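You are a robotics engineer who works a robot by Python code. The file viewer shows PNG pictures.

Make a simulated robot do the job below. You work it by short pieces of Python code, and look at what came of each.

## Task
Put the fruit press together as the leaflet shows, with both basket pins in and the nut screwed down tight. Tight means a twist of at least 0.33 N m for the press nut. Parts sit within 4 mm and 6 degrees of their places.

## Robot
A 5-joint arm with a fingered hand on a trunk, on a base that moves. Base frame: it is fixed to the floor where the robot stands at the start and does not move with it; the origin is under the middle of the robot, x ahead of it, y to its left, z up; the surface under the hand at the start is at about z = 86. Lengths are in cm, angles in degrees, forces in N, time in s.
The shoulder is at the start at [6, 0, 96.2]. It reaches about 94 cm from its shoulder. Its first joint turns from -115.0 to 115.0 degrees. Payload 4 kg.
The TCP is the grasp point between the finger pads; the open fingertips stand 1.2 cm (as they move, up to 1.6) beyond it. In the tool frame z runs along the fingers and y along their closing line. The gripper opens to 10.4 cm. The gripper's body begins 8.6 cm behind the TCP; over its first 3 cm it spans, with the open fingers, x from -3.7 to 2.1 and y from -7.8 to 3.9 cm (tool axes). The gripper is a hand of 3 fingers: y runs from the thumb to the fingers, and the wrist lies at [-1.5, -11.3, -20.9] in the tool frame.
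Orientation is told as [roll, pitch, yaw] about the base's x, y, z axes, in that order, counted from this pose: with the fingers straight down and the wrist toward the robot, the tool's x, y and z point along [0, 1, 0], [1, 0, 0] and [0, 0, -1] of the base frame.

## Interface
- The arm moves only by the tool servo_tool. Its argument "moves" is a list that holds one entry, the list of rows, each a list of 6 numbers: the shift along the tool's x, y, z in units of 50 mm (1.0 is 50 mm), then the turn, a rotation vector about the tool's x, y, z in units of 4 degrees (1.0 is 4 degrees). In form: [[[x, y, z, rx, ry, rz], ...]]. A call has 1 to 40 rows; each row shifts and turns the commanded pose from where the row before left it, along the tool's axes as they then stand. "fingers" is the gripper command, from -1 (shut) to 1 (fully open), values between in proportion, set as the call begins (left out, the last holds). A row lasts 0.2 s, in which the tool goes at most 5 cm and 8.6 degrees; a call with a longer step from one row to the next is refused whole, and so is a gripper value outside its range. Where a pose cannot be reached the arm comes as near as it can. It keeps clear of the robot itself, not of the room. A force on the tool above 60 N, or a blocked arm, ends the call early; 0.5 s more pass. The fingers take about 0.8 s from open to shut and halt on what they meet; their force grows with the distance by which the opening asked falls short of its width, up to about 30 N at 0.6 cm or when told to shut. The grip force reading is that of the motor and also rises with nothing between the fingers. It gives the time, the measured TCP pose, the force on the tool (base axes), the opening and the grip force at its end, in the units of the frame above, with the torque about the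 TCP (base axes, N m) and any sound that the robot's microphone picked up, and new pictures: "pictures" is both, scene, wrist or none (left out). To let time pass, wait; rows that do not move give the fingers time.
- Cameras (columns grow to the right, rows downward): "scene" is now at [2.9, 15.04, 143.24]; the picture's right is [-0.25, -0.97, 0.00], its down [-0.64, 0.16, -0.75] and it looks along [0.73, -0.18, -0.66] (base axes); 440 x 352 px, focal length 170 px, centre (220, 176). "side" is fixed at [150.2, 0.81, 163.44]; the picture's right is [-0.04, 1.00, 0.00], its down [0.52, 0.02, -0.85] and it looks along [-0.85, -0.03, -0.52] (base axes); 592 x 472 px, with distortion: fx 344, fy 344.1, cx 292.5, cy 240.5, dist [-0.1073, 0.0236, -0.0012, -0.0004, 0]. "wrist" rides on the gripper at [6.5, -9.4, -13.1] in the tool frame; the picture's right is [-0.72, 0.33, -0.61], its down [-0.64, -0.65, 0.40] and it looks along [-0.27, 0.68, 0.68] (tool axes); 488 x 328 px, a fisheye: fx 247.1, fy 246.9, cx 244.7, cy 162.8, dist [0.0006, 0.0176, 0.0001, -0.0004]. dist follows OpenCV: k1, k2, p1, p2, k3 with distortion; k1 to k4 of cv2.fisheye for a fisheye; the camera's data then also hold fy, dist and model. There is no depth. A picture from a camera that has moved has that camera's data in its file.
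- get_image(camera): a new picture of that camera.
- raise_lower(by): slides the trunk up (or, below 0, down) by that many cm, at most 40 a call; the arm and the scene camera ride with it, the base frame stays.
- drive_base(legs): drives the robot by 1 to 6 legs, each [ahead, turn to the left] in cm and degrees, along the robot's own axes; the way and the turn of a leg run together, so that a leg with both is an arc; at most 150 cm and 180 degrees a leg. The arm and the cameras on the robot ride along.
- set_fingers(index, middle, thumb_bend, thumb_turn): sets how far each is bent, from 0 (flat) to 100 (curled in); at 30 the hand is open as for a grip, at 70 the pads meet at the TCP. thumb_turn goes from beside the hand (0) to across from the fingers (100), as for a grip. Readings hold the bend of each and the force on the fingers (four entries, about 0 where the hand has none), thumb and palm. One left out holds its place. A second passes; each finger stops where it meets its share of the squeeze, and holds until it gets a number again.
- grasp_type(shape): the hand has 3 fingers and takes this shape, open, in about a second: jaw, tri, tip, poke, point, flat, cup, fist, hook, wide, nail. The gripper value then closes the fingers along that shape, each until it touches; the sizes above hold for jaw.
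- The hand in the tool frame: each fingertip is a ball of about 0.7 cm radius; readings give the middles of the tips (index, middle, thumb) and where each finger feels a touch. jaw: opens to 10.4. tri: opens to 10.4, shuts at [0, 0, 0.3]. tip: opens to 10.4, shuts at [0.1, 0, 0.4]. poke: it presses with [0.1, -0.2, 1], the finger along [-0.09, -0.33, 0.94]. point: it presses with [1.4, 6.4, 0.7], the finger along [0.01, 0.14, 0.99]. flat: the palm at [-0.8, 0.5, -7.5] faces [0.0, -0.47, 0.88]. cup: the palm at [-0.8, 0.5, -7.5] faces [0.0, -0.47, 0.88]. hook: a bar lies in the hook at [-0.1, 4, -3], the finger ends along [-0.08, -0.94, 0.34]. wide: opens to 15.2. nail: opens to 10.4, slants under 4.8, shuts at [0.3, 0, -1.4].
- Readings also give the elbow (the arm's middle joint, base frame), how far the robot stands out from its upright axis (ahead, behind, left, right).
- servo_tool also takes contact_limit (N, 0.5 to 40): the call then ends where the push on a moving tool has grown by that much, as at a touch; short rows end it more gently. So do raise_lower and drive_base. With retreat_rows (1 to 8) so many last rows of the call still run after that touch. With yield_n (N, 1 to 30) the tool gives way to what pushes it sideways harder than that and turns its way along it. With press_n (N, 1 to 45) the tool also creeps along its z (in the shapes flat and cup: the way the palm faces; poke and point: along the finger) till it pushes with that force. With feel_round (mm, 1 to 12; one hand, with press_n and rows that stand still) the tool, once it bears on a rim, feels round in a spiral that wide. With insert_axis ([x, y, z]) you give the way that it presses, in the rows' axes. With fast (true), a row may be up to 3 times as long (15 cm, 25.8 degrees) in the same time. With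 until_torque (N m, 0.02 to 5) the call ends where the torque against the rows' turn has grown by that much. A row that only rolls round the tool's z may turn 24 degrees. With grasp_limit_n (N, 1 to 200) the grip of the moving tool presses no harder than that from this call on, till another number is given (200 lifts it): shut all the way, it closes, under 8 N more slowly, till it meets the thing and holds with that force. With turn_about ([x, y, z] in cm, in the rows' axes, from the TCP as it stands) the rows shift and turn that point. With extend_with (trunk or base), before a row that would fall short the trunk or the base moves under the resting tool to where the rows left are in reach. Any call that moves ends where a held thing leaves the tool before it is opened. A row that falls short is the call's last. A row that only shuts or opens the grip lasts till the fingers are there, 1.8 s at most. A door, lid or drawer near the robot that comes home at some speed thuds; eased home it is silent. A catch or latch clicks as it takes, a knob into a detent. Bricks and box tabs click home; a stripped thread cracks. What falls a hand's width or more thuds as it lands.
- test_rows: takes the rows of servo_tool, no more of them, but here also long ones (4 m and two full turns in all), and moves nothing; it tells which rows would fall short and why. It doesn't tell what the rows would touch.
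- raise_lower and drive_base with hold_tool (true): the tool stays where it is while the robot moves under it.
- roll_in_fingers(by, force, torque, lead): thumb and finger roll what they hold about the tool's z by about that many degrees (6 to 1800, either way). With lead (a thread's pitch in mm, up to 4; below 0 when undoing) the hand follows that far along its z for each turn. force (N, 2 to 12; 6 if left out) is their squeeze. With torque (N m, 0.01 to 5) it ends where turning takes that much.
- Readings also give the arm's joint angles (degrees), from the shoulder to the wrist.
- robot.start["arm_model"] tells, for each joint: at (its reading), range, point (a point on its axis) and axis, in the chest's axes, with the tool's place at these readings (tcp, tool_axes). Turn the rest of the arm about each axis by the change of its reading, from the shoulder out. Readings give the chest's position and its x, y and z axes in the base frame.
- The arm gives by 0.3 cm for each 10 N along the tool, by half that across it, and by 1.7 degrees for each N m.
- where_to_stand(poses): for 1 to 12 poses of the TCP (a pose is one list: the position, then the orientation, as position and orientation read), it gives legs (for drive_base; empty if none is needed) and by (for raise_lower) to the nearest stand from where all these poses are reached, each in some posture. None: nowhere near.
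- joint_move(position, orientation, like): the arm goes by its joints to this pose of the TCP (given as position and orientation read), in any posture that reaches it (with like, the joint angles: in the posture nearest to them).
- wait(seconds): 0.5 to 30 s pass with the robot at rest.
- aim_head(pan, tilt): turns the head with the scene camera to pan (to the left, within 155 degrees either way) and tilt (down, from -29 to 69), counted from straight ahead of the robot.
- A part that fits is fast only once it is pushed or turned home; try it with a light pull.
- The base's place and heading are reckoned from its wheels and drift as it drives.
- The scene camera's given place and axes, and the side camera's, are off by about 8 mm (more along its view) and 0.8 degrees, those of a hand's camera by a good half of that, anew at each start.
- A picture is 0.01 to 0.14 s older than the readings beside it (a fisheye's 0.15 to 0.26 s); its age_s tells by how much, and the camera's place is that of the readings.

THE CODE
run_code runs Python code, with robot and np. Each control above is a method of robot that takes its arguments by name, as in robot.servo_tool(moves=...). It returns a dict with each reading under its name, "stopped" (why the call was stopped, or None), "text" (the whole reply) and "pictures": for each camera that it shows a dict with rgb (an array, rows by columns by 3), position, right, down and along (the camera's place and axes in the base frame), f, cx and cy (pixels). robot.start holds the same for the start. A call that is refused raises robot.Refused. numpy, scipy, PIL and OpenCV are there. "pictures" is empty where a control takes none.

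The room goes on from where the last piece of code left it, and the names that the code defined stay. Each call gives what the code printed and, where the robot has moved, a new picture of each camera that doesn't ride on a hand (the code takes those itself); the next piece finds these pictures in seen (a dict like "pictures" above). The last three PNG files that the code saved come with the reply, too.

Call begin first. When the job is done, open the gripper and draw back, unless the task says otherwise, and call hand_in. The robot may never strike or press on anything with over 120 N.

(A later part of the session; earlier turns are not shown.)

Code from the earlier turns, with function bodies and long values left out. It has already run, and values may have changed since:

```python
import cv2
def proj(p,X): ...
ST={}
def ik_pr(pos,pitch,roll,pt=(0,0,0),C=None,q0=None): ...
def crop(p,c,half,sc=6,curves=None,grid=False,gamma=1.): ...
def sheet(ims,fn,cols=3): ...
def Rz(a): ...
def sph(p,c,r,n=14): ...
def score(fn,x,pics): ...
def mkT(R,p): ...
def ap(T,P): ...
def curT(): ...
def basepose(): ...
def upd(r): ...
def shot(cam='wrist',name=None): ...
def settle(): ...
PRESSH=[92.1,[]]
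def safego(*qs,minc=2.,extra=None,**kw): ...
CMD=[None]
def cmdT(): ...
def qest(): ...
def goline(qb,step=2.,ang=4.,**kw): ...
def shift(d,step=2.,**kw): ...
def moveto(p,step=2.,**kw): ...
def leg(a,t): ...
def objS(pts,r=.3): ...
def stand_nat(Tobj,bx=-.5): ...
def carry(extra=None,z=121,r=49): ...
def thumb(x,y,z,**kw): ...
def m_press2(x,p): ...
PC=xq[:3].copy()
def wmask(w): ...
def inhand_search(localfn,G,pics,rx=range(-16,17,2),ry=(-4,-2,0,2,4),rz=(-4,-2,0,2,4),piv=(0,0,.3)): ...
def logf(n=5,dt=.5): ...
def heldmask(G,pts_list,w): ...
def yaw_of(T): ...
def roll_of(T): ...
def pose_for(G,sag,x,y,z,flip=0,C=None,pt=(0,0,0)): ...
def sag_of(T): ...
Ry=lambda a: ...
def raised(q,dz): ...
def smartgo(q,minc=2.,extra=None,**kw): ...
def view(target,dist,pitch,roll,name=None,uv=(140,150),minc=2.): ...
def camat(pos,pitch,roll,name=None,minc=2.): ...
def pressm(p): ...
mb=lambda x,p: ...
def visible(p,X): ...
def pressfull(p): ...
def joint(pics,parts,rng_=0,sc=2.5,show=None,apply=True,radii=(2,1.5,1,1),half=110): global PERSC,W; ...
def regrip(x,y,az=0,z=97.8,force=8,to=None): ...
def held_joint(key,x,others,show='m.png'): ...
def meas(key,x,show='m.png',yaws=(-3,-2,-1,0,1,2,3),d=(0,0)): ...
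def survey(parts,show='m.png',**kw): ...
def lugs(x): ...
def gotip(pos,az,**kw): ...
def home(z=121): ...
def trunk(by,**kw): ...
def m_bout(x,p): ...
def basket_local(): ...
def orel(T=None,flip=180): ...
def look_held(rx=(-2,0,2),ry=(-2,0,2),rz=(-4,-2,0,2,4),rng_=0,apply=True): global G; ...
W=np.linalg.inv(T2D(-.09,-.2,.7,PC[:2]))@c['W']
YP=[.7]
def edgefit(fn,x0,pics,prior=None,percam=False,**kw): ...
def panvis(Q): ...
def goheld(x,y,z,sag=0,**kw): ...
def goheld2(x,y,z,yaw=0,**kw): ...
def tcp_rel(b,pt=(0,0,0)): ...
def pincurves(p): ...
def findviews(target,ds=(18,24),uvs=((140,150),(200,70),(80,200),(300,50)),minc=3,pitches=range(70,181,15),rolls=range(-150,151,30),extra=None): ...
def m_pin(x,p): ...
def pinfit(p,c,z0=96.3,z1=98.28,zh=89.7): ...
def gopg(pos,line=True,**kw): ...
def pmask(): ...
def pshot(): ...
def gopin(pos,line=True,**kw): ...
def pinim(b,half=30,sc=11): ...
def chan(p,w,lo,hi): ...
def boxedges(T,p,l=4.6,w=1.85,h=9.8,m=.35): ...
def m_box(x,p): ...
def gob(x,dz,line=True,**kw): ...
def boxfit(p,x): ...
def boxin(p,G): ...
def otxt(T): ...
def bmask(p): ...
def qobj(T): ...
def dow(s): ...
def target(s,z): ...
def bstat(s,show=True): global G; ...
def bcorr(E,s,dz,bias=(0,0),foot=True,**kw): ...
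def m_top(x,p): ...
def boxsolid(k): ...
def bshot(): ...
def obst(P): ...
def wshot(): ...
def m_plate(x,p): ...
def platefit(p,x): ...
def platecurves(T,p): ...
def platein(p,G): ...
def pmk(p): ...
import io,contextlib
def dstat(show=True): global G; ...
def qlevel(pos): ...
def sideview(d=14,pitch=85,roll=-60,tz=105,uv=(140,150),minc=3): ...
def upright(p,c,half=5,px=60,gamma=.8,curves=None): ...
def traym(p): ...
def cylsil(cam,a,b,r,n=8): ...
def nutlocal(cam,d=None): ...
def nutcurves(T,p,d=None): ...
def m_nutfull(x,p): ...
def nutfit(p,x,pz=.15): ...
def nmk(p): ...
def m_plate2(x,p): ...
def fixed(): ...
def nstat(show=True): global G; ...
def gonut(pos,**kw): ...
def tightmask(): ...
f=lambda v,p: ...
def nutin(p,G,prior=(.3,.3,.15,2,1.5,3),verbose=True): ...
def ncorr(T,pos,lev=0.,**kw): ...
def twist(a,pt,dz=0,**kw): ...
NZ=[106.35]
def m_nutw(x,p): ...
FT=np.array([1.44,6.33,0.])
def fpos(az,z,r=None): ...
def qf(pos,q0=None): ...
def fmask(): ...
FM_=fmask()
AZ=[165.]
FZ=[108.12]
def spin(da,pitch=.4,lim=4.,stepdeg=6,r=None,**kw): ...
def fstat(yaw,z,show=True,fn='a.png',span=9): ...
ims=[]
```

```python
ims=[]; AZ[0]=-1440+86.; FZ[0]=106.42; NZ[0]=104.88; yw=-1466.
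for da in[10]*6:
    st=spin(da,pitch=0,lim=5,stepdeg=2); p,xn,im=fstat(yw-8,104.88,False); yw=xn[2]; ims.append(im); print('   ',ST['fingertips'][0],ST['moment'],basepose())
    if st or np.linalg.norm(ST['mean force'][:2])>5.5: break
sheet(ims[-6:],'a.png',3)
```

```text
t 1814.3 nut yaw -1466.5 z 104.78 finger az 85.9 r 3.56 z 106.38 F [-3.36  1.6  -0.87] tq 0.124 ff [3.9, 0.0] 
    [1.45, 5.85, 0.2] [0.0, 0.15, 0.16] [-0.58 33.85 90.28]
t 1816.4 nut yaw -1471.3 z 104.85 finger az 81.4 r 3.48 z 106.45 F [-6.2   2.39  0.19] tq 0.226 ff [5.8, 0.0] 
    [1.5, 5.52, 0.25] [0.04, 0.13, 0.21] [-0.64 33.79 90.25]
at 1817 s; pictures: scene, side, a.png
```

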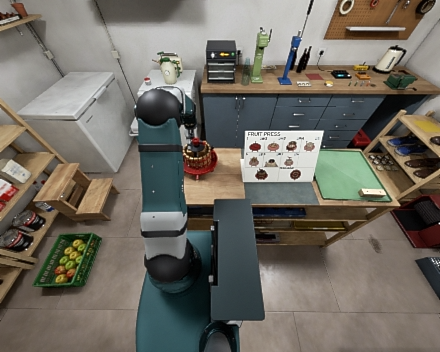

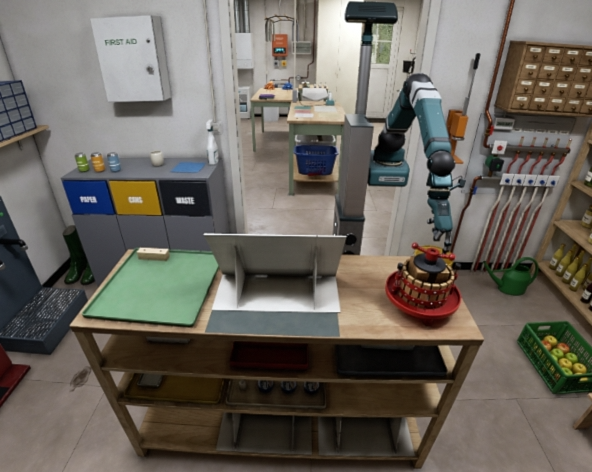

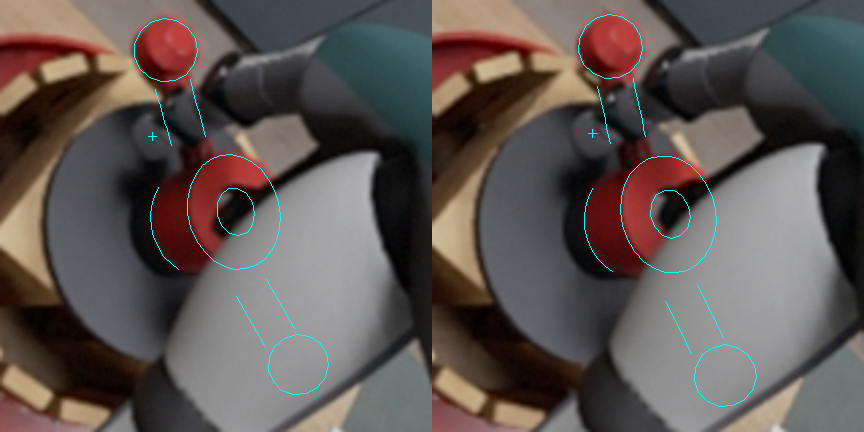

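```python
spin(-27,pitch=0,lim=12,stepdeg=3); p,xn,im=fstat(yw,104.88,False,span=3); yw=xn[2]
def wingframe(yaw):
    a=np.radians(yaw+90); u=np.array([np.cos(a),np.sin(a),0]); t=np.array([np.sin(a),-np.cos(a),0]); return u,t   # along the wing, clockwise
u,t=wingframe(yw); C0=np.array([PC[0],PC[1],0])
goline(qf(C0+u*5.8-t*2.5+[0,0,107.15]),step=.3,contact_limit=2.5)
p,xn,im=fstat(yw,104.88,True,span=3); f=ap(p['tcp'],ST['fingertips'][0])-C0; print(f@u,f@t,f[2])
sheet([crop(p,C0+u*4+[0,0,107],50,6.5,gamma=.7),crop(p,C0+u*4+[0,0,107],50,6.5,gamma=.7,curves=m_nutw(xn[:4],p)+[sph(p,f+C0,.7)])],'a.png',2)
```

```text
t 1819.2 nut yaw -1472.9 z 104.83 finger az 89.6 r 3.55 z 106.35 F [0.18 0.02 0.07] tq -0.006 ff [0.0, 0.0] 
t 1821.6 pos [ 58.14  45.66 109.04] ori [ 0.1 17.   4.2] F [0.0, 0.0, 0.0] M [0.02, 0.01, 0.02] w 12.39 gf 0.0 q [86.  36.5 87.5 36.   0.1] stop: None 
   meas-cmd [ 0.11 -0.09  0.04] [ 0.1  -0.01 -0.24]
t 1822.1 nut yaw -1475.9 z 104.88 finger az 78.4 r 6.20 z 107.00 F [-0.37  0.14  0.14] tq 0.024 ff [0.0, 0.0] 
5.775173230119203 -2.2527224574761835 107.00082479176938
at 1822 s; pictures: scene, side, a.png
```

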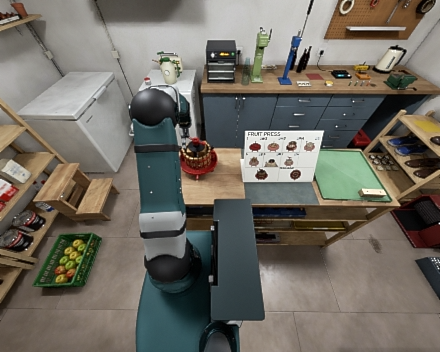

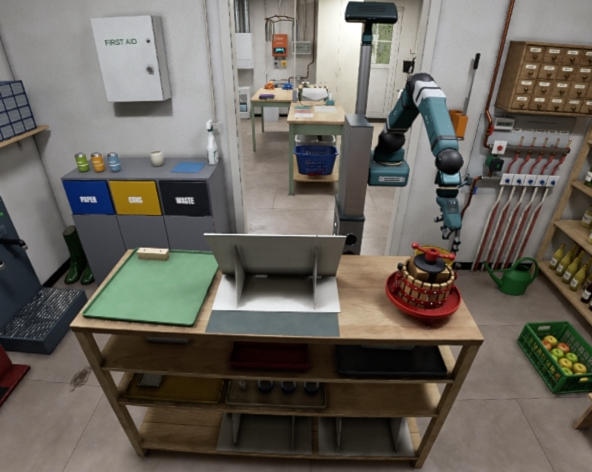

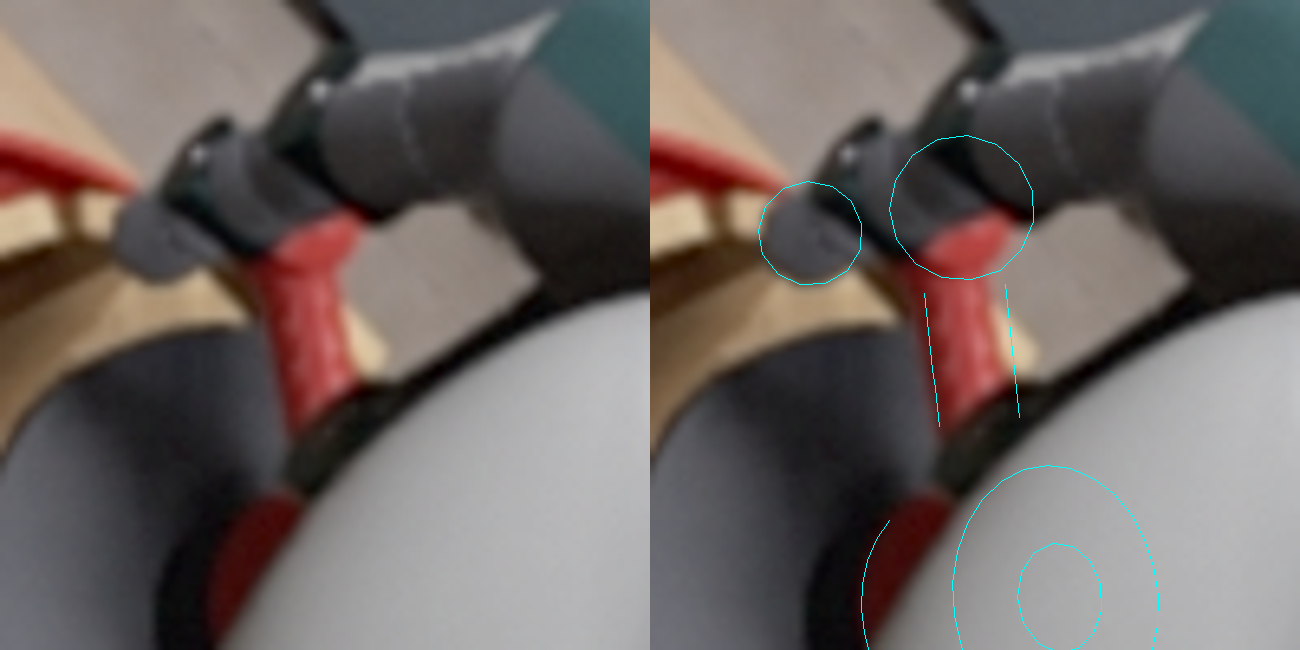

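```python
def torque(n=3):
    Fs=[];Ms=[];fs=[];snd=[]
    for i in range(n):
        upd(robot.wait(seconds=.5)); Fs.append(ST['mean force']); Ms.append(ST['moment']); fs.append(ap(curT(),ST['fingertips'][0]))
        if ST.get('sound'): snd.append(ST['sound'])
    F=W[:3,:3]@np.mean(Fs,0); M=np.mean(Ms,0); f=np.mean(fs,0)-C0; tc=curT()[:3,3]-C0
    cp=f[:2]+(-F[:2]/max(np.linalg.norm(F[:2]),1e-6))*.7
    t1=(f[0]*F[1]-f[1]*F[0])/100; t2=M[2]+(tc[0]*F[1]-tc[1]*F[0])/100
    print('t',ST['time'],'tip along %.2f tang %.2f z %.2f az %.1f'%(f@u,f@t,f[2],np.degrees(np.arctan2(f[1],f[0]))),'F',F.round(1),'|F| %.1f'%np.linalg.norm(F),'tq %.3f / %.3f'%(t1,t2),ST['finger forces'][:2],ST['fingertips'][0],snd)
    return t1,t2,F,f
yw=-1472; u,t=wingframe(yw)
shift(t*.6+[0,0,.1],step=.15,contact_limit=3,quiet=True); torque(2)
dirp=Rz(-16)@[1,0,0]
for i in range(12):
    r_=shift(dirp*.2,step=.1,contact_limit=5,quiet=True); 
    if r_.get('sound'): print('SOUND',r_['sound'])
    t1,t2,F,f=torque(3)
    if r_['stopped'] or (t1+t2)/2>.36 or np.linalg.norm(F)>9: break
p,xn,im=fstat(yw-6,104.88,False,span=3); print(basepose())
sheet([crop(p,C0+u*4+[0,0,107],50,6.5,gamma=.7),crop(p,C0+[0,0,100],130,2.5,gamma=.7,curves=pressfull(p)[:2])],'a.png',2)
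```

```text
t 1824.7 tip along 5.86 tang -1.57 z 107.38 az 73.0 F [-0.8  0.3 -0.5] |F| 1.0 tq 0.051 / 0.023 [0.8, 0.0] [1.39, 6.24, -0.01] []
t 1828.0 tip along 5.65 tang -1.65 z 107.43 az 74.3 F [-1.9  0.9  0.7] |F| 2.2 tq 0.120 / 0.130 [1.9, 0.0] [1.34, 5.94, 0.04] []
t 1831.3 tip along 5.69 tang -1.55 z 107.49 az 73.2 F [-1.8  0.9  0.3] |F| 2.0 tq 0.117 / 0.127 [1.8, 0.0] [1.34, 5.94, 0.04] []
t 1834.3 tip along 5.92 tang -1.44 z 107.37 az 71.7 F [-2.3  0.6  0.4] |F| 2.4 tq 0.144 / 0.148 [2.1, 0.1] [1.42, 5.99, 0.14] []
t 1837.2 tip along 5.95 tang -1.33 z 107.27 az 70.6 F [-2.3  1.3  0.2] |F| 2.7 tq 0.160 / 0.161 [2.2, 0.0] [1.41, 5.99, 0.15] []
t 1840.1 tip along 5.87 tang -1.17 z 107.28 az 69.2 F [-2.7  1.1 -0.1] |F| 2.9 tq 0.173 / 0.174 [2.5, 0.1] [1.43, 5.87, 0.17] []
t 1843.2 tip along 5.92 tang -0.92 z 107.33 az 66.8 F [-2.9  1.6 -0.5] |F| 3.3 tq 0.198 / 0.200 [2.8, 0.0] [1.43, 5.87, 0.17] []
t 1846.7 tip along 6.03 tang -0.67 z 107.33 az 64.3 F [-2.9  1.   0.1] |F| 3.1 tq 0.184 / 0.209 [2.7, 0.0] [1.41, 5.88, 0.09] []
t 1850.1 tip along 6.13 tang -0.77 z 107.23 az 65.2 F [-3.4  1.4  0.5] |F| 3.7 tq 0.225 / 0.204 [2.9, 0.0] [1.51, 5.86, 0.09] []
t 1853.1 tip along 6.03 tang -0.40 z 107.34 az 61.8 F [-3.3  2.1 -0.7] |F| 4.0 tq 0.237 / 0.220 [3.3, 0.0] [1.51, 5.9, 0.09] []
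t 1856.5 tip along 6.24 tang -0.39 z 107.41 az 61.6 F [-3.7  2.   0.6] |F| 4.2 tq 0.260 / 0.237 [3.5, 0.1] [1.59, 5.74, 0.14] []
t 1859.7 tip along 6.21 tang -0.26 z 107.44 az 60.4 F [-3.4  1.8  0.2] |F| 3.9 tq 0.239 / 0.206 [3.5, 0.1] [1.59, 5.74, 0.14] []
t 1862.8 tip along 6.34 tang 0.02 z 107.43 az 57.8 F [-3.6  1.8  0.5] |F| 4.1 tq 0.253 / 0.230 [3.4, 0.1] [1.59, 5.74, 0.14] []
t 1863.6 nut yaw -1475.0 z 104.76 finger az 55.4 r 6.48 z 107.33 F [-2.44  2.34 -0.04] tq 0.216 ff [2.4, 0.0] 
[-0.57 33.93 90.21]
at 1864 s; pictures: scene, side, a.png
```

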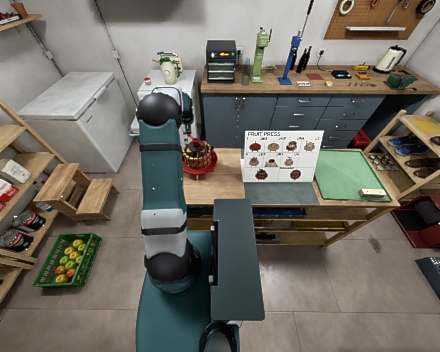

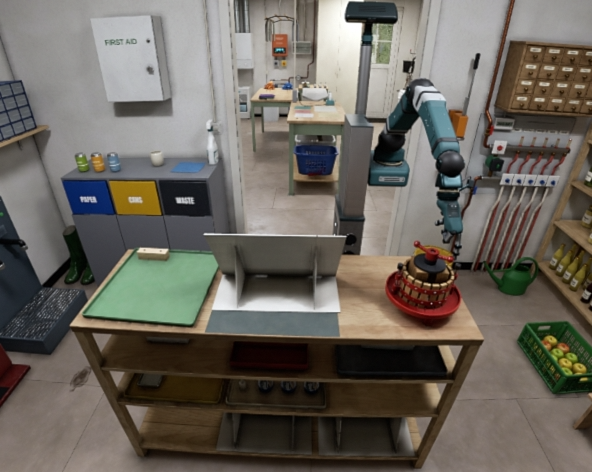

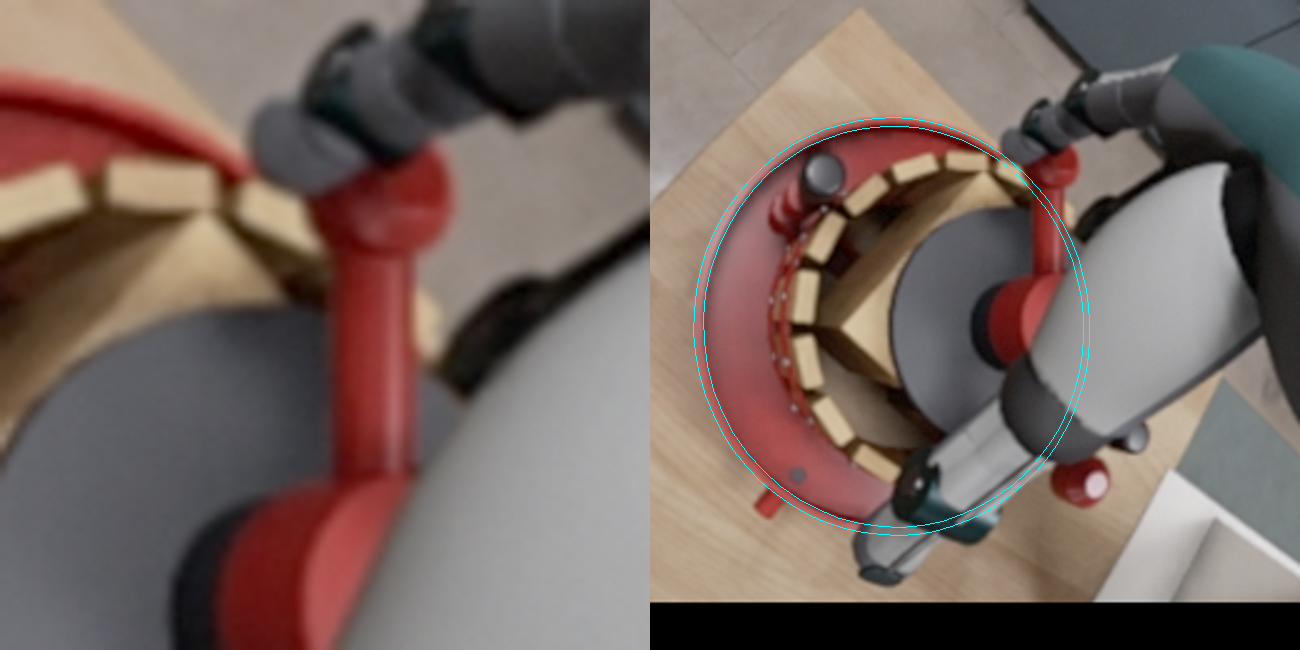

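```python
u,t=wingframe(-1487)
shift(-t*1.2,step=.2,quiet=True); torque(1)
def wingyaw(p,y0,span=12):
    # knob and rods only
    f=lambda v,p:[c for c in m_nutw([PC[0],PC[1],v[0],104.88],p)[3:]]
    best=max(np.arange(y0-span,y0+span+.1,1.),key=lambda y:score(f,[y],[p]))
    return edgefit(f,[best],[p],radii=(2,1.5,1),prior=[3],verbose=False)[0]
p,xn,im=fstat(-1487,104.88,False,span=6); yw=wingyaw(p,-1487); print(yw,yw+90+1440)
sheet([crop(p,C0+[0,0,106],100,3.2,gamma=.7,curves=m_nutw([PC[0],PC[1],yw,104.88],p))],'a.png',2)
```

```text
t 1865.6 tip along 6.54 tang -2.33 z 107.33 az 62.6 F [-0.1  0.3 -0.6] |F| 0.7 tq 0.015 / -0.006 [0.0, 0.0] [1.44, 6.28, 0.01] []
t 1866.4 nut yaw -1481.0 z 105.19 finger az 62.0 r 6.92 z 107.24 F [-0.4   0.01  0.01] tq 0.025 ff [0.0, 0.1] 
-1474.5578603310832 55.44213966891675
at 1867 s; pictures: scene, side, a.png
```

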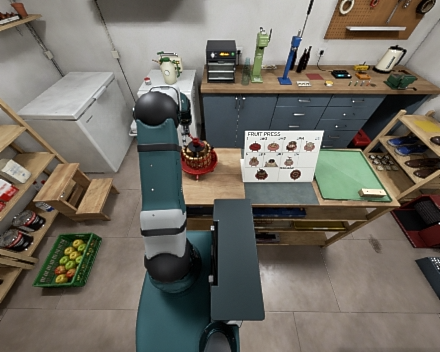

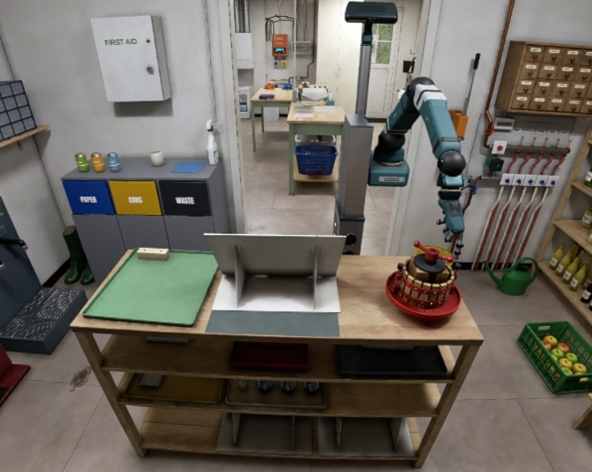

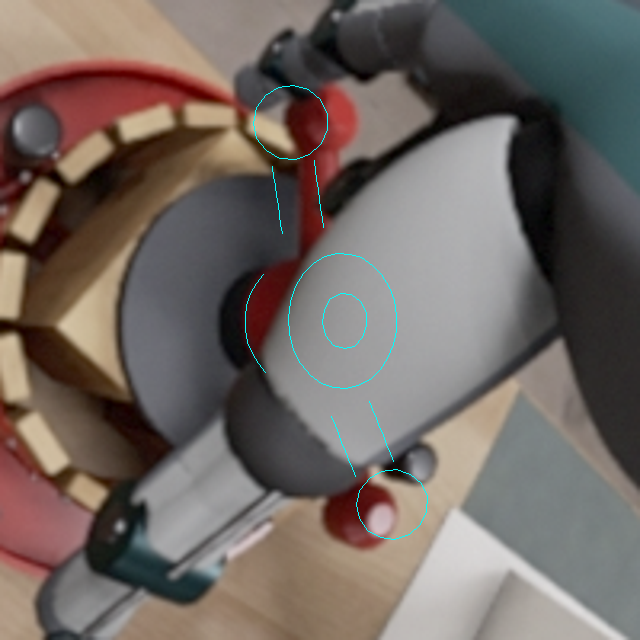

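```python
def wingyaw(p,y0,span=20):
    a=np.asarray(p['rgb']).astype(float); red=((a[...,0]>1.9*a[...,1])&(a[...,0]>1.9*a[...,2])&(a[...,0]>35)).astype(float); best=[]
    for y in np.arange(y0-span,y0+span+.1,.5):
        T=mkT(Rz(y),(PC[0],PC[1],104.88)); m=np.zeros(red.shape,np.uint8)
        for s in(1,-1):
            cv2.fillConvexPoly(m,(proj(p,sph(p,ap(T,(0,s*5.7,2.3)),.98,20))*16).round().astype(np.int32),1,shift=4)
            cs=cylsil(p['position'],ap(T,(0,s*2.4,1.35)),ap(T,(0,s*5,1.95)),.56); cv2.fillConvexPoly(m,cv2.convexHull((proj(p,np.vstack(cs))*16).round().astype(np.int32)),1,shift=4)
        best.append(((red*m).sum(),y))
    b=np.array(best); k=b[:,0]>b[:,0].max()*.985; return b[k,1].mean()
yw=wingyaw(p,-1487); print(yw,yw+90+1440); u,t=wingframe(yw)
ims=[crop(p,C0+[0,0,106],100,3.2,gamma=.7,curves=m_nutw([PC[0],PC[1],yw,104.88],p))]
goline(qf(C0+u*5.75-t*2.2+[0,0,107.15]),step=.2,contact_limit=2.5,quiet=True); torque(1)
p,xn,im=fstat(yw,104.88,False,span=0); f=ap(p['tcp'],ST['fingertips'][0])-C0; print(f@u,f@t,f[2])
ims.append(crop(p,C0+[0,0,106],100,3.2,gamma=.7,curves=m_nutw([PC[0],PC[1],yw,104.88],p)+[sph(p,f+C0,.7)])); sheet(ims,'a.png',2)
```

```text
-1485.75 44.25
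t 1868.4 tip along 5.84 tang -2.02 z 107.39 az 63.4 F [0.1 0.2 0.8] |F| 0.8 tq -0.003 / 0.010 [0.0, 0.1] [1.44, 6.28, 0.01] []
t 1869.3 nut yaw -1488.6 z 104.81 finger az 63.5 r 6.28 z 107.27 F [ 0.17  0.15 -0.19] tq -0.005 ff [0.0, 0.0] 
5.929900356936233 -2.0741871019613067 107.2675032067987
at 1869 s; pictures: scene, side, a.png
```

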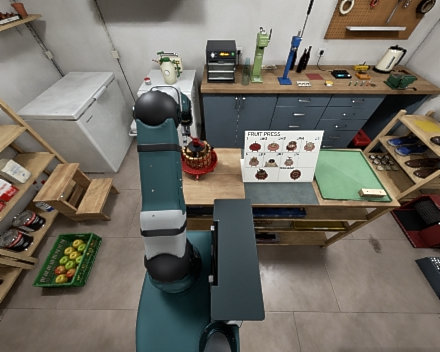

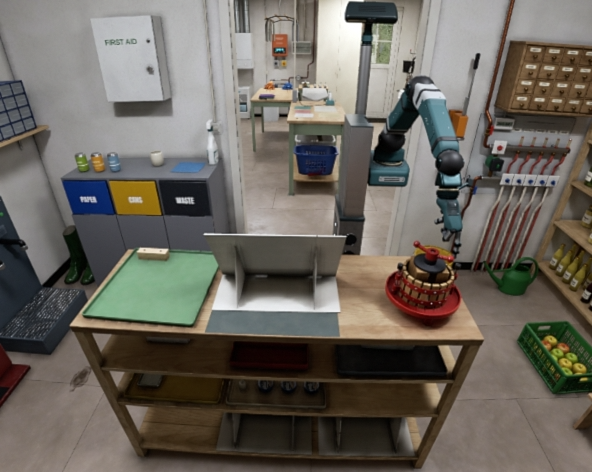

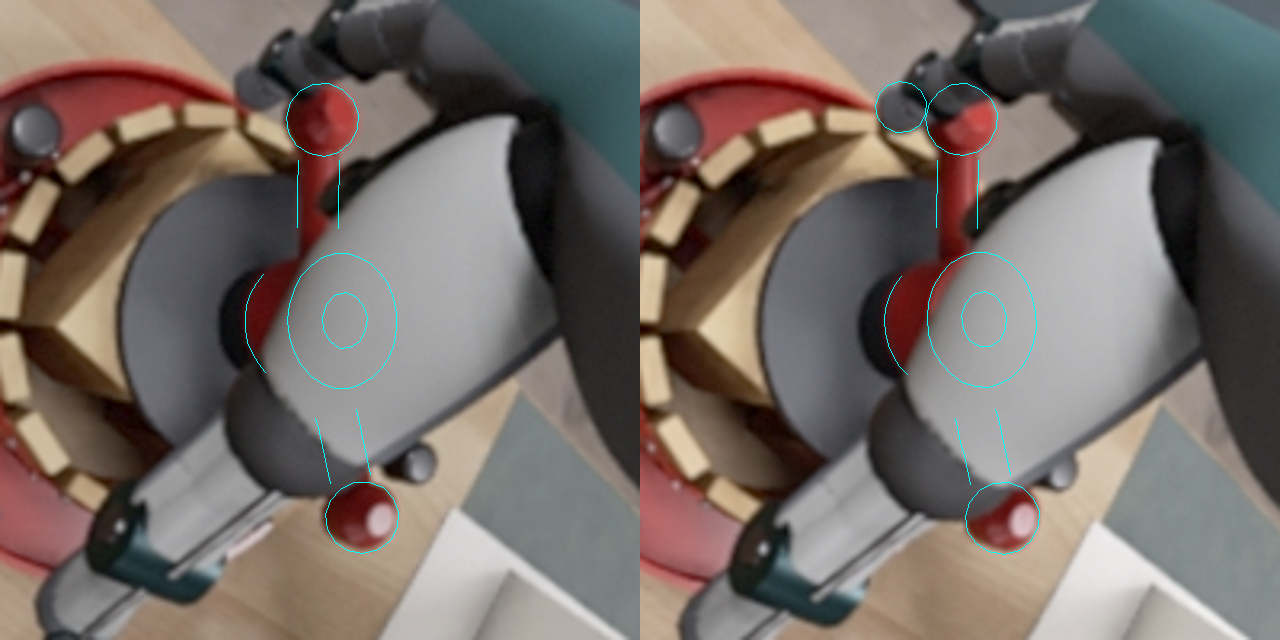

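```python
LOG=[]
def pushstep(d=.3):
    f=ap(curT(),ST['fingertips'][0])-C0; r_=np.linalg.norm(f[:2]); er=np.r_[f[:2]/r_,0]; et=np.array([er[1],-er[0],0])
    res=shift(et*d+er*np.clip((5.9-r_)*.6,-.15,.15)+[0,0,np.clip((107.2-f[2])*.4,-.06,.06)],step=.1,contact_limit=5,quiet=True)
    if res.get('sound'): print('SOUND',res['sound'])
    t1,t2,F,f=torque(3); p=shot('wrist'); global yw,u,t
    yw=wingyaw(p,yw-2,8); u,t=wingframe(yw); LOG.append((yw+1530,t1,t2)); print('      wing',yw+1530)
    return res['stopped'],(t1+t2)/2,F,p
for i in range(14):
    st,tq,F,p=pushstep()
    if st or tq>.39 or np.linalg.norm(F)>8.5: break
p,xn,im=fstat(yw,104.88,False,span=0); print(basepose())
sheet([crop(p,C0+u*4+[0,0,107],50,6.5,gamma=.7),crop(p,C0+[0,0,100],130,2.5,gamma=.7,curves=pressfull(p)[:2])],'a.png',2)
```

```text
t 1871.9 tip along 5.78 tang -1.75 z 107.13 az 61.1 F [0.2 0.2 0.1] |F| 0.3 tq -0.007 / -0.007 [0.0, 0.1] [1.44, 6.28, 0.01] []
      wing 44.75
t 1875.4 tip along 6.01 tang -1.57 z 107.13 az 59.4 F [-1.1  1.7  0.3] |F| 2.1 tq 0.114 / 0.109 [2.2, 0.0] [1.51, 6.25, 0.01] []
      wing 44.75
t 1878.9 tip along 5.86 tang -1.68 z 107.17 az 60.7 F [-1.6  3.3 -0.9] |F| 3.8 tq 0.183 / 0.188 [3.6, 0.1] [1.65, 6.09, 0.19] []
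      wing 44.0
t 1883.0 tip along 5.75 tang -1.54 z 107.24 az 59.0 F [-2.3  4.2 -1.2] |F| 5.0 tq 0.248 / 0.234 [4.4, 0.0] [1.62, 5.98, 0.06] []
      wing 43.0
t 1887.0 tip along 5.77 tang -1.38 z 107.25 az 56.5 F [-2.8  5.   0.1] |F| 5.8 tq 0.303 / 0.311 [5.3, 0.1] [1.68, 6.0, 0.08] []
      wing 40.5
t 1890.3 tip along 5.80 tang -1.42 z 107.20 az 54.3 F [-3.7  5.2  0.4] |F| 6.5 tq 0.364 / 0.318 [5.7, 0.0] [1.72, 5.93, 0.15] []
      wing 40.75
t 1894.3 tip along 5.82 tang -1.27 z 107.23 az 53.1 F [-3.2  6.   0.1] |F| 6.8 tq 0.368 / 0.350 [6.2, 0.1] [1.8, 5.87, 0.16] []
      wing 37.25
t 1897.8 tip along 5.78 tang -1.43 z 107.20 az 51.1 F [-3.   6.1  0.5] |F| 6.8 tq 0.367 / 0.359 [6.3, 0.0] [1.96, 5.84, 0.13] []
      wing 35.25
t 1901.2 tip along 5.64 tang -1.33 z 107.35 az 48.5 F [-3.2  6.3  0.9] |F| 7.1 tq 0.380 / 0.366 [6.5, 0.0] [2.01, 5.74, 0.03] []
      wing 31.5
t 1904.7 tip along 5.68 tang -1.54 z 107.19 az 46.7 F [-3.8  5.7  1.6] |F| 7.0 tq 0.393 / 0.373 [6.6, 0.1] [2.09, 5.55, 0.14] []
      wing 32.25
t 1907.8 tip along 5.52 tang -1.29 z 107.25 az 45.4 F [-3.6  6.2  1.5] |F| 7.3 tq 0.393 / 0.412 [6.9, 0.1] [2.01, 5.43, 0.24] []
      wing 30.5
t 1908.7 nut yaw -1499.6 z 104.89 finger az 44.9 r 5.76 z 107.22 F [-3.3   5.52  0.9 ] tq 0.359 ff [6.6, 0.1] 
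[-0.75 33.89 90.17]
at 1909 s; pictures: scene, side, a.png
```

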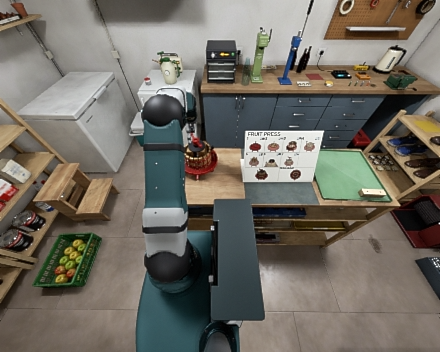

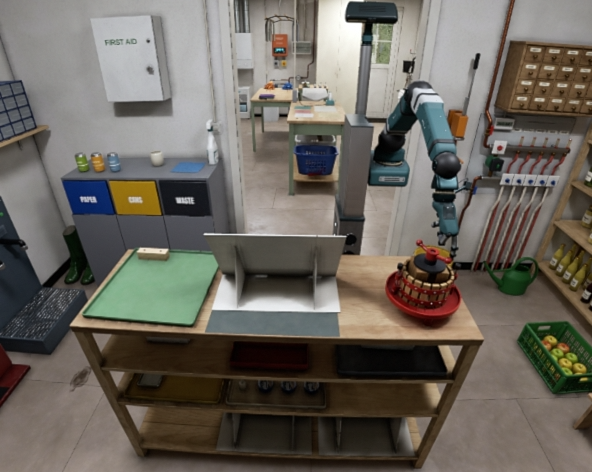

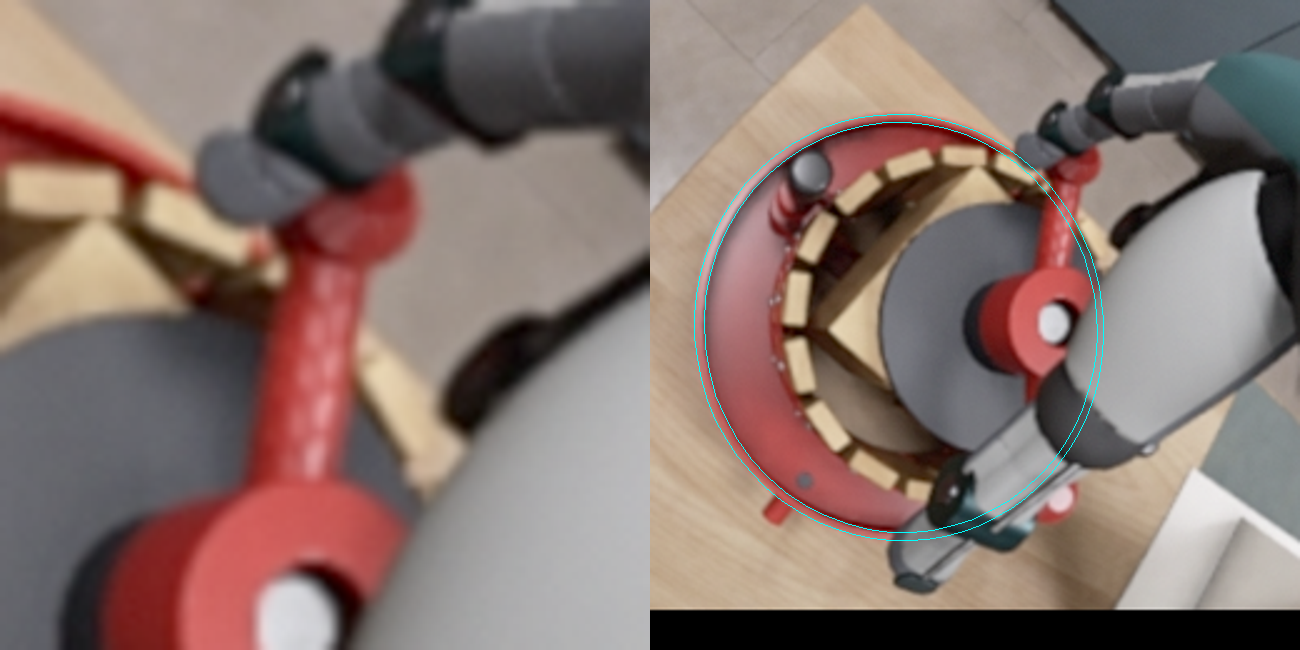

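```python
def pushstep(d=.3):
    f=ap(curT(),ST['fingertips'][0])-C0; r_=np.linalg.norm(f[:2]); er=np.r_[f[:2]/r_,0]; et=np.array([er[1],-er[0],0])
    res=shift(et*d+er*np.clip((5.95-r_)*.6,-.15,.15)+[0,0,np.clip((107.15-f[2])*.4,-.06,.06)],step=.1,contact_limit=5,quiet=True)
    if res.get('sound'): print('SOUND',res['sound'])
    t1,t2,F,f=torque(3); p=shot('wrist'); global yw,u,t
    yw=wingyaw(p,yw-2,8); u,t=wingframe(yw); LOG.append((yw+1530,t1,t2)); print('      wing',yw+1530)
    return res['stopped'],(t1+t2)/2,F,p
for i in range(9):
    st,tq,F,p=pushstep()
    if st or tq>.49 or np.linalg.norm(F)>10: break
p,xn,im=fstat(yw,104.88,False,span=0); print(basepose())
sheet([crop(p,C0+u*4+[0,0,107],50,6.5,gamma=.7),crop(p,C0+[0,0,100],130,2.5,gamma=.7,curves=pressfull(p)[:2])],'a.png',2)
```

```text
t 1912.3 tip along 5.54 tang -1.65 z 107.27 az 47.1 F [-4.1  5.6  1.3] |F| 7.1 tq 0.395 / 0.398 [6.8, 0.0] [2.37, 5.16, 0.28] []
      wing 29.25
t 1915.7 tip along 5.58 tang -1.48 z 107.25 az 44.1 F [-4.6  5.8  2. ] |F| 7.7 tq 0.427 / 0.418 [7.0, 0.1] [2.33, 5.03, 0.27] []
      wing 29.0
t 1919.5 tip along 5.57 tang -1.48 z 107.26 az 43.8 F [-4.7  6.   1.8] |F| 7.8 tq 0.434 / 0.419 [7.0, 0.1] [2.42, 4.8, 0.33] []
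      wing 29.5
t 1923.6 tip along 5.61 tang -1.33 z 107.22 az 42.8 F [-4.4  5.7  1.7] |F| 7.4 tq 0.413 / 0.392 [6.6, 0.0] [2.48, 4.62, 0.27] []
      wing 27.5
t 1927.9 tip along 5.64 tang -1.43 z 107.24 az 41.8 F [-4.5  5.9  2.1] |F| 7.7 tq 0.429 / 0.440 [7.0, 0.1] [2.64, 4.36, 0.25] []
      wing 26.5
t 1931.2 tip along 5.56 tang -1.38 z 107.20 az 40.5 F [-4.4  6.   2.5] |F| 7.8 tq 0.423 / 0.433 [7.1, 0.0] [2.68, 4.17, 0.39] []
      wing 25.75
t 1934.4 tip along 5.53 tang -1.49 z 107.31 az 40.8 F [-5.1  6.1  2.1] |F| 8.2 tq 0.455 / 0.426 [7.1, 0.0] [2.75, 3.92, 0.38] []
      wing 26.0
t 1938.4 tip along 5.51 tang -1.50 z 107.37 az 41.3 F [-5.1  6.9  1.8] |F| 8.8 tq 0.489 / 0.499 [8.2, 0.1] [2.87, 3.47, 0.39] []
      wing 26.0
t 1939.5 nut yaw -1504.4 z 104.98 finger az 39.9 r 5.90 z 107.41 F [-4.35  6.87  1.51] tq 0.475 ff [8.2, 0.1] 
[-0.56 33.93 90.17]
at 1940 s; pictures: scene, side, a.png
```

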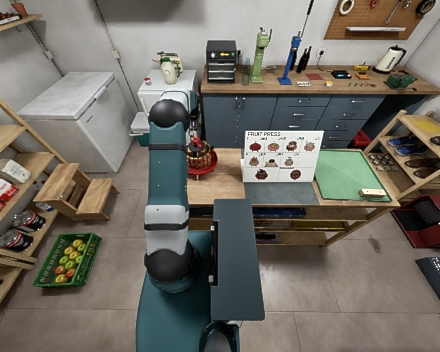

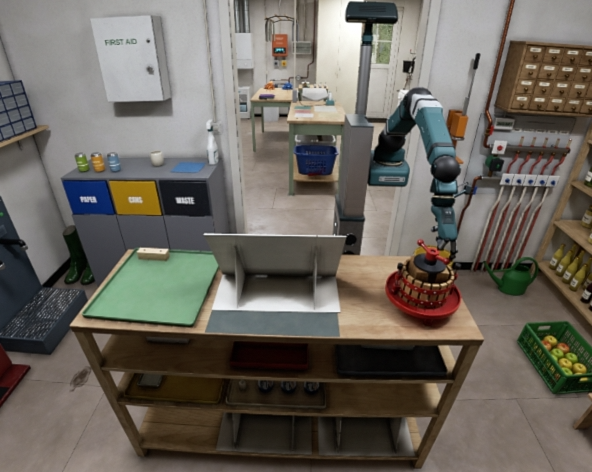

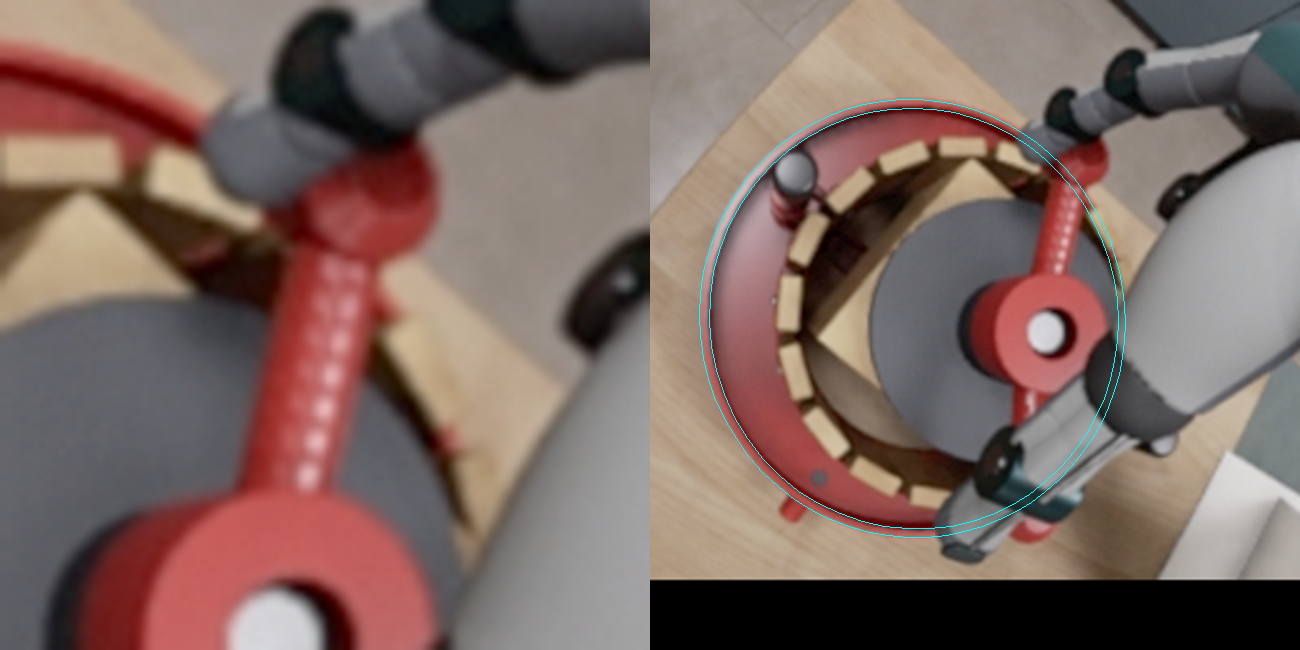

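```python
for i in range(10):
    dfl=curT()[:3,:3]@(np.array(ST['fingertips'][0])-FT); dfl[2]=0; n_=np.linalg.norm(dfl)
    if n_<.25: break
    shift(dfl/n_*min(n_,.7),step=.2,quiet=True); torque(1)
shift(-t*1.0,step=.2,quiet=True); torque(1)
shift([0,0,8],step=.8,contact_limit=2.5,quiet=True); print(ST['stopped'])
p,xn,im=fstat(yw,104.88,False,span=0); yw=wingyaw(p,yw,8); print('wing',yw+1530)
sheet([crop(p,C0+[0,0,104],100,3.2,gamma=.7,curves=m_nutw([PC[0],PC[1],yw,104.88],p))],'a.png',2)
```

```text
t 1941.8 tip along 5.55 tang -1.45 z 107.32 az 40.7 F [0.7 1.7 1.5] |F| 2.3 tq 0.047 / 0.080 [2.4, 0.0] [2.97, 3.68, 0.32] []
t 1944.0 tip along 4.92 tang -1.86 z 107.14 az 46.7 F [ 0.  -0.4  0. ] |F| 0.4 tq -0.014 / -0.001 [0.1, 0.0] [2.86, 3.6, 0.41] []
t 1945.6 tip along 4.42 tang -2.47 z 107.33 az 55.2 F [-0.   0.1  0.4] |F| 0.4 tq 0.004 / 0.060 [0.0, 0.0] [2.86, 3.6, 0.41] []
t 1947.8 tip along 3.98 tang -3.13 z 107.18 az 64.2 F [ 0.3  0.1 -0.1] |F| 0.3 tq -0.012 / -0.005 [0.0, 0.0] [2.86, 3.6, 0.41] []
t 1949.4 tip along 3.62 tang -3.68 z 107.14 az 71.5 F [-0.2  0.3 -0.3] |F| 0.5 tq 0.015 / -0.022 [0.1, 0.1] [2.86, 3.6, 0.41] []
t 1951.0 tip along 3.21 tang -4.30 z 107.20 az 79.2 F [-0.  -0.1  0.1] |F| 0.1 tq 0.001 / 0.022 [0.0, 0.0] [2.86, 3.6, 0.41] []
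t 1952.6 tip along 2.74 tang -4.84 z 107.11 az 86.5 F [-0.3  0.4 -0.2] |F| 0.6 tq 0.020 / -0.003 [0.0, 0.0] [2.86, 3.6, 0.41] []
t 1954.2 tip along 2.30 tang -5.55 z 107.15 az 93.5 F [-0.4  0.1  0.1] |F| 0.4 tq 0.023 / -0.013 [0.0, 0.1] [2.86, 3.6, 0.41] []
t 1956.0 tip along 1.82 tang -5.98 z 107.08 az 99.1 F [-0.3  0.1  0.3] |F| 0.4 tq 0.020 / 0.005 [0.1, 0.0] [2.86, 3.6, 0.41] []
t 1957.6 tip along 1.47 tang -6.56 z 107.05 az 103.4 F [ 0.4 -0.  -0.2] |F| 0.4 tq -0.022 / -0.031 [0.1, 0.0] [2.86, 3.6, 0.41] []
t 1959.4 tip along 1.33 tang -7.67 z 107.12 az 106.1 F [ 0.1 -0.2  0.2] |F| 0.3 tq -0.002 / 0.009 [0.0, 0.1] [2.86, 3.6, 0.41] []
None
t 1963.5 nut yaw -1504.4 z 104.80 finger az 106.6 r 7.83 z 114.86 F [ 0.13  0.05 -0.06] tq -0.011 ff [0.0, 0.1] 
wing 27.25
at 1964 s; pictures: scene, side, a.png
```

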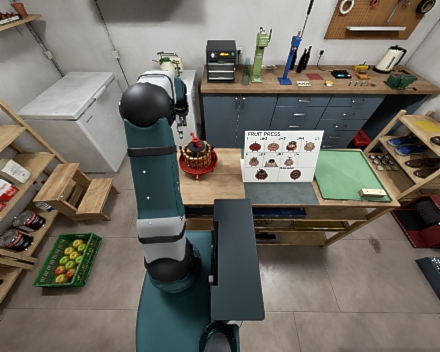

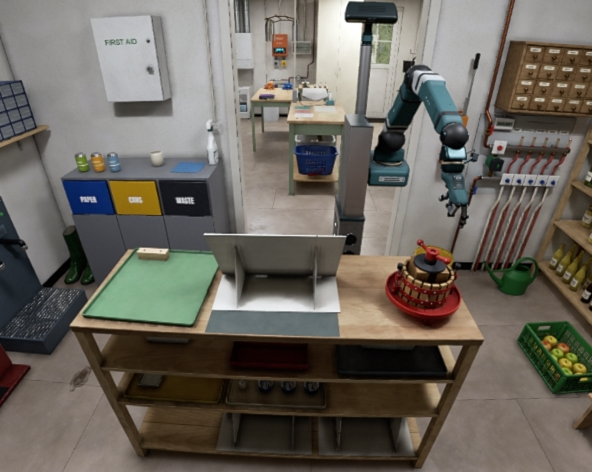

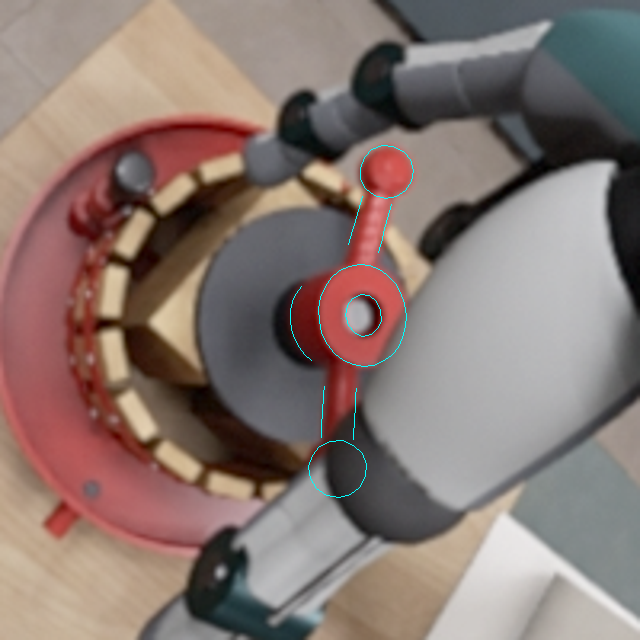

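```python
shift([0,0,5],quiet=True); upd(robot.grasp_type(shape='jaw')); CMD[0]=None; settle(); print(ST['fingertips'],ST['bend'])
PRESSH[1][-1]=(6.8,108.3); NZ[0]=104.88
q,e=ik_pr(np.array([47.,50,126]),143,0,q0=qest()); safego(q,minc=3,quiet=True)
b_=basepose(); leg(-(b_[1]+4),0); print(basepose())
upd(robot.aim_head(pan=-55,tilt=48))
a=view((62.9,41.4,103),33,150,0,'c1',minc=3); b=view((62.9,41.4,103),31,140,25,'c2',minc=3)
YP[0]=.7
o=joint([a,b],fixed()+[(m_nutw,np.array([PC[0],PC[1],yw,104.88]),(0,1,2,3))],rng_=2.5,show='m.png'); print(o[-1],o[-1][2]+1530)
```

```text
[[0.61, 5.88, 0.32], [-1.06, 5.87, 0.37], [-0.02, -5.99, 0.26]] [31.0, 30.0, 33.0, 97.0]
[-1.01 -2.89 89.89]
fit [-0.27  0.29  0.03  0.01] sd [0.04 0.04 0.07 0.04] n [539, 492] med 0.29
base now [-0.77 -3.14 89.86]
percam [[-0.02, -0.01, -0.03, 0.2, 0.18, 0.04], [-0.01, 0.04, 0.09, 0.27, -0.01, 0.2]] med 0.28
world [ 0.04  0.14 -0.07  0.05] base [-0.76 -3.36 89.93]
  rel [ 0.01 -0.02] -0.01
  rel [0.07 0.12] -179.96
  rel [ 0.09 -3.27] -1.51
  rel [0.1 3.1] -1.68
  rel [ 0.04 -0.12] 101.83
  rel [ 0.02 -0.07] -63.58
[   62.93    41.35 -1502.36   104.81] 27.640471121048904
at 1977 s; pictures: scene, side, m.png
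```

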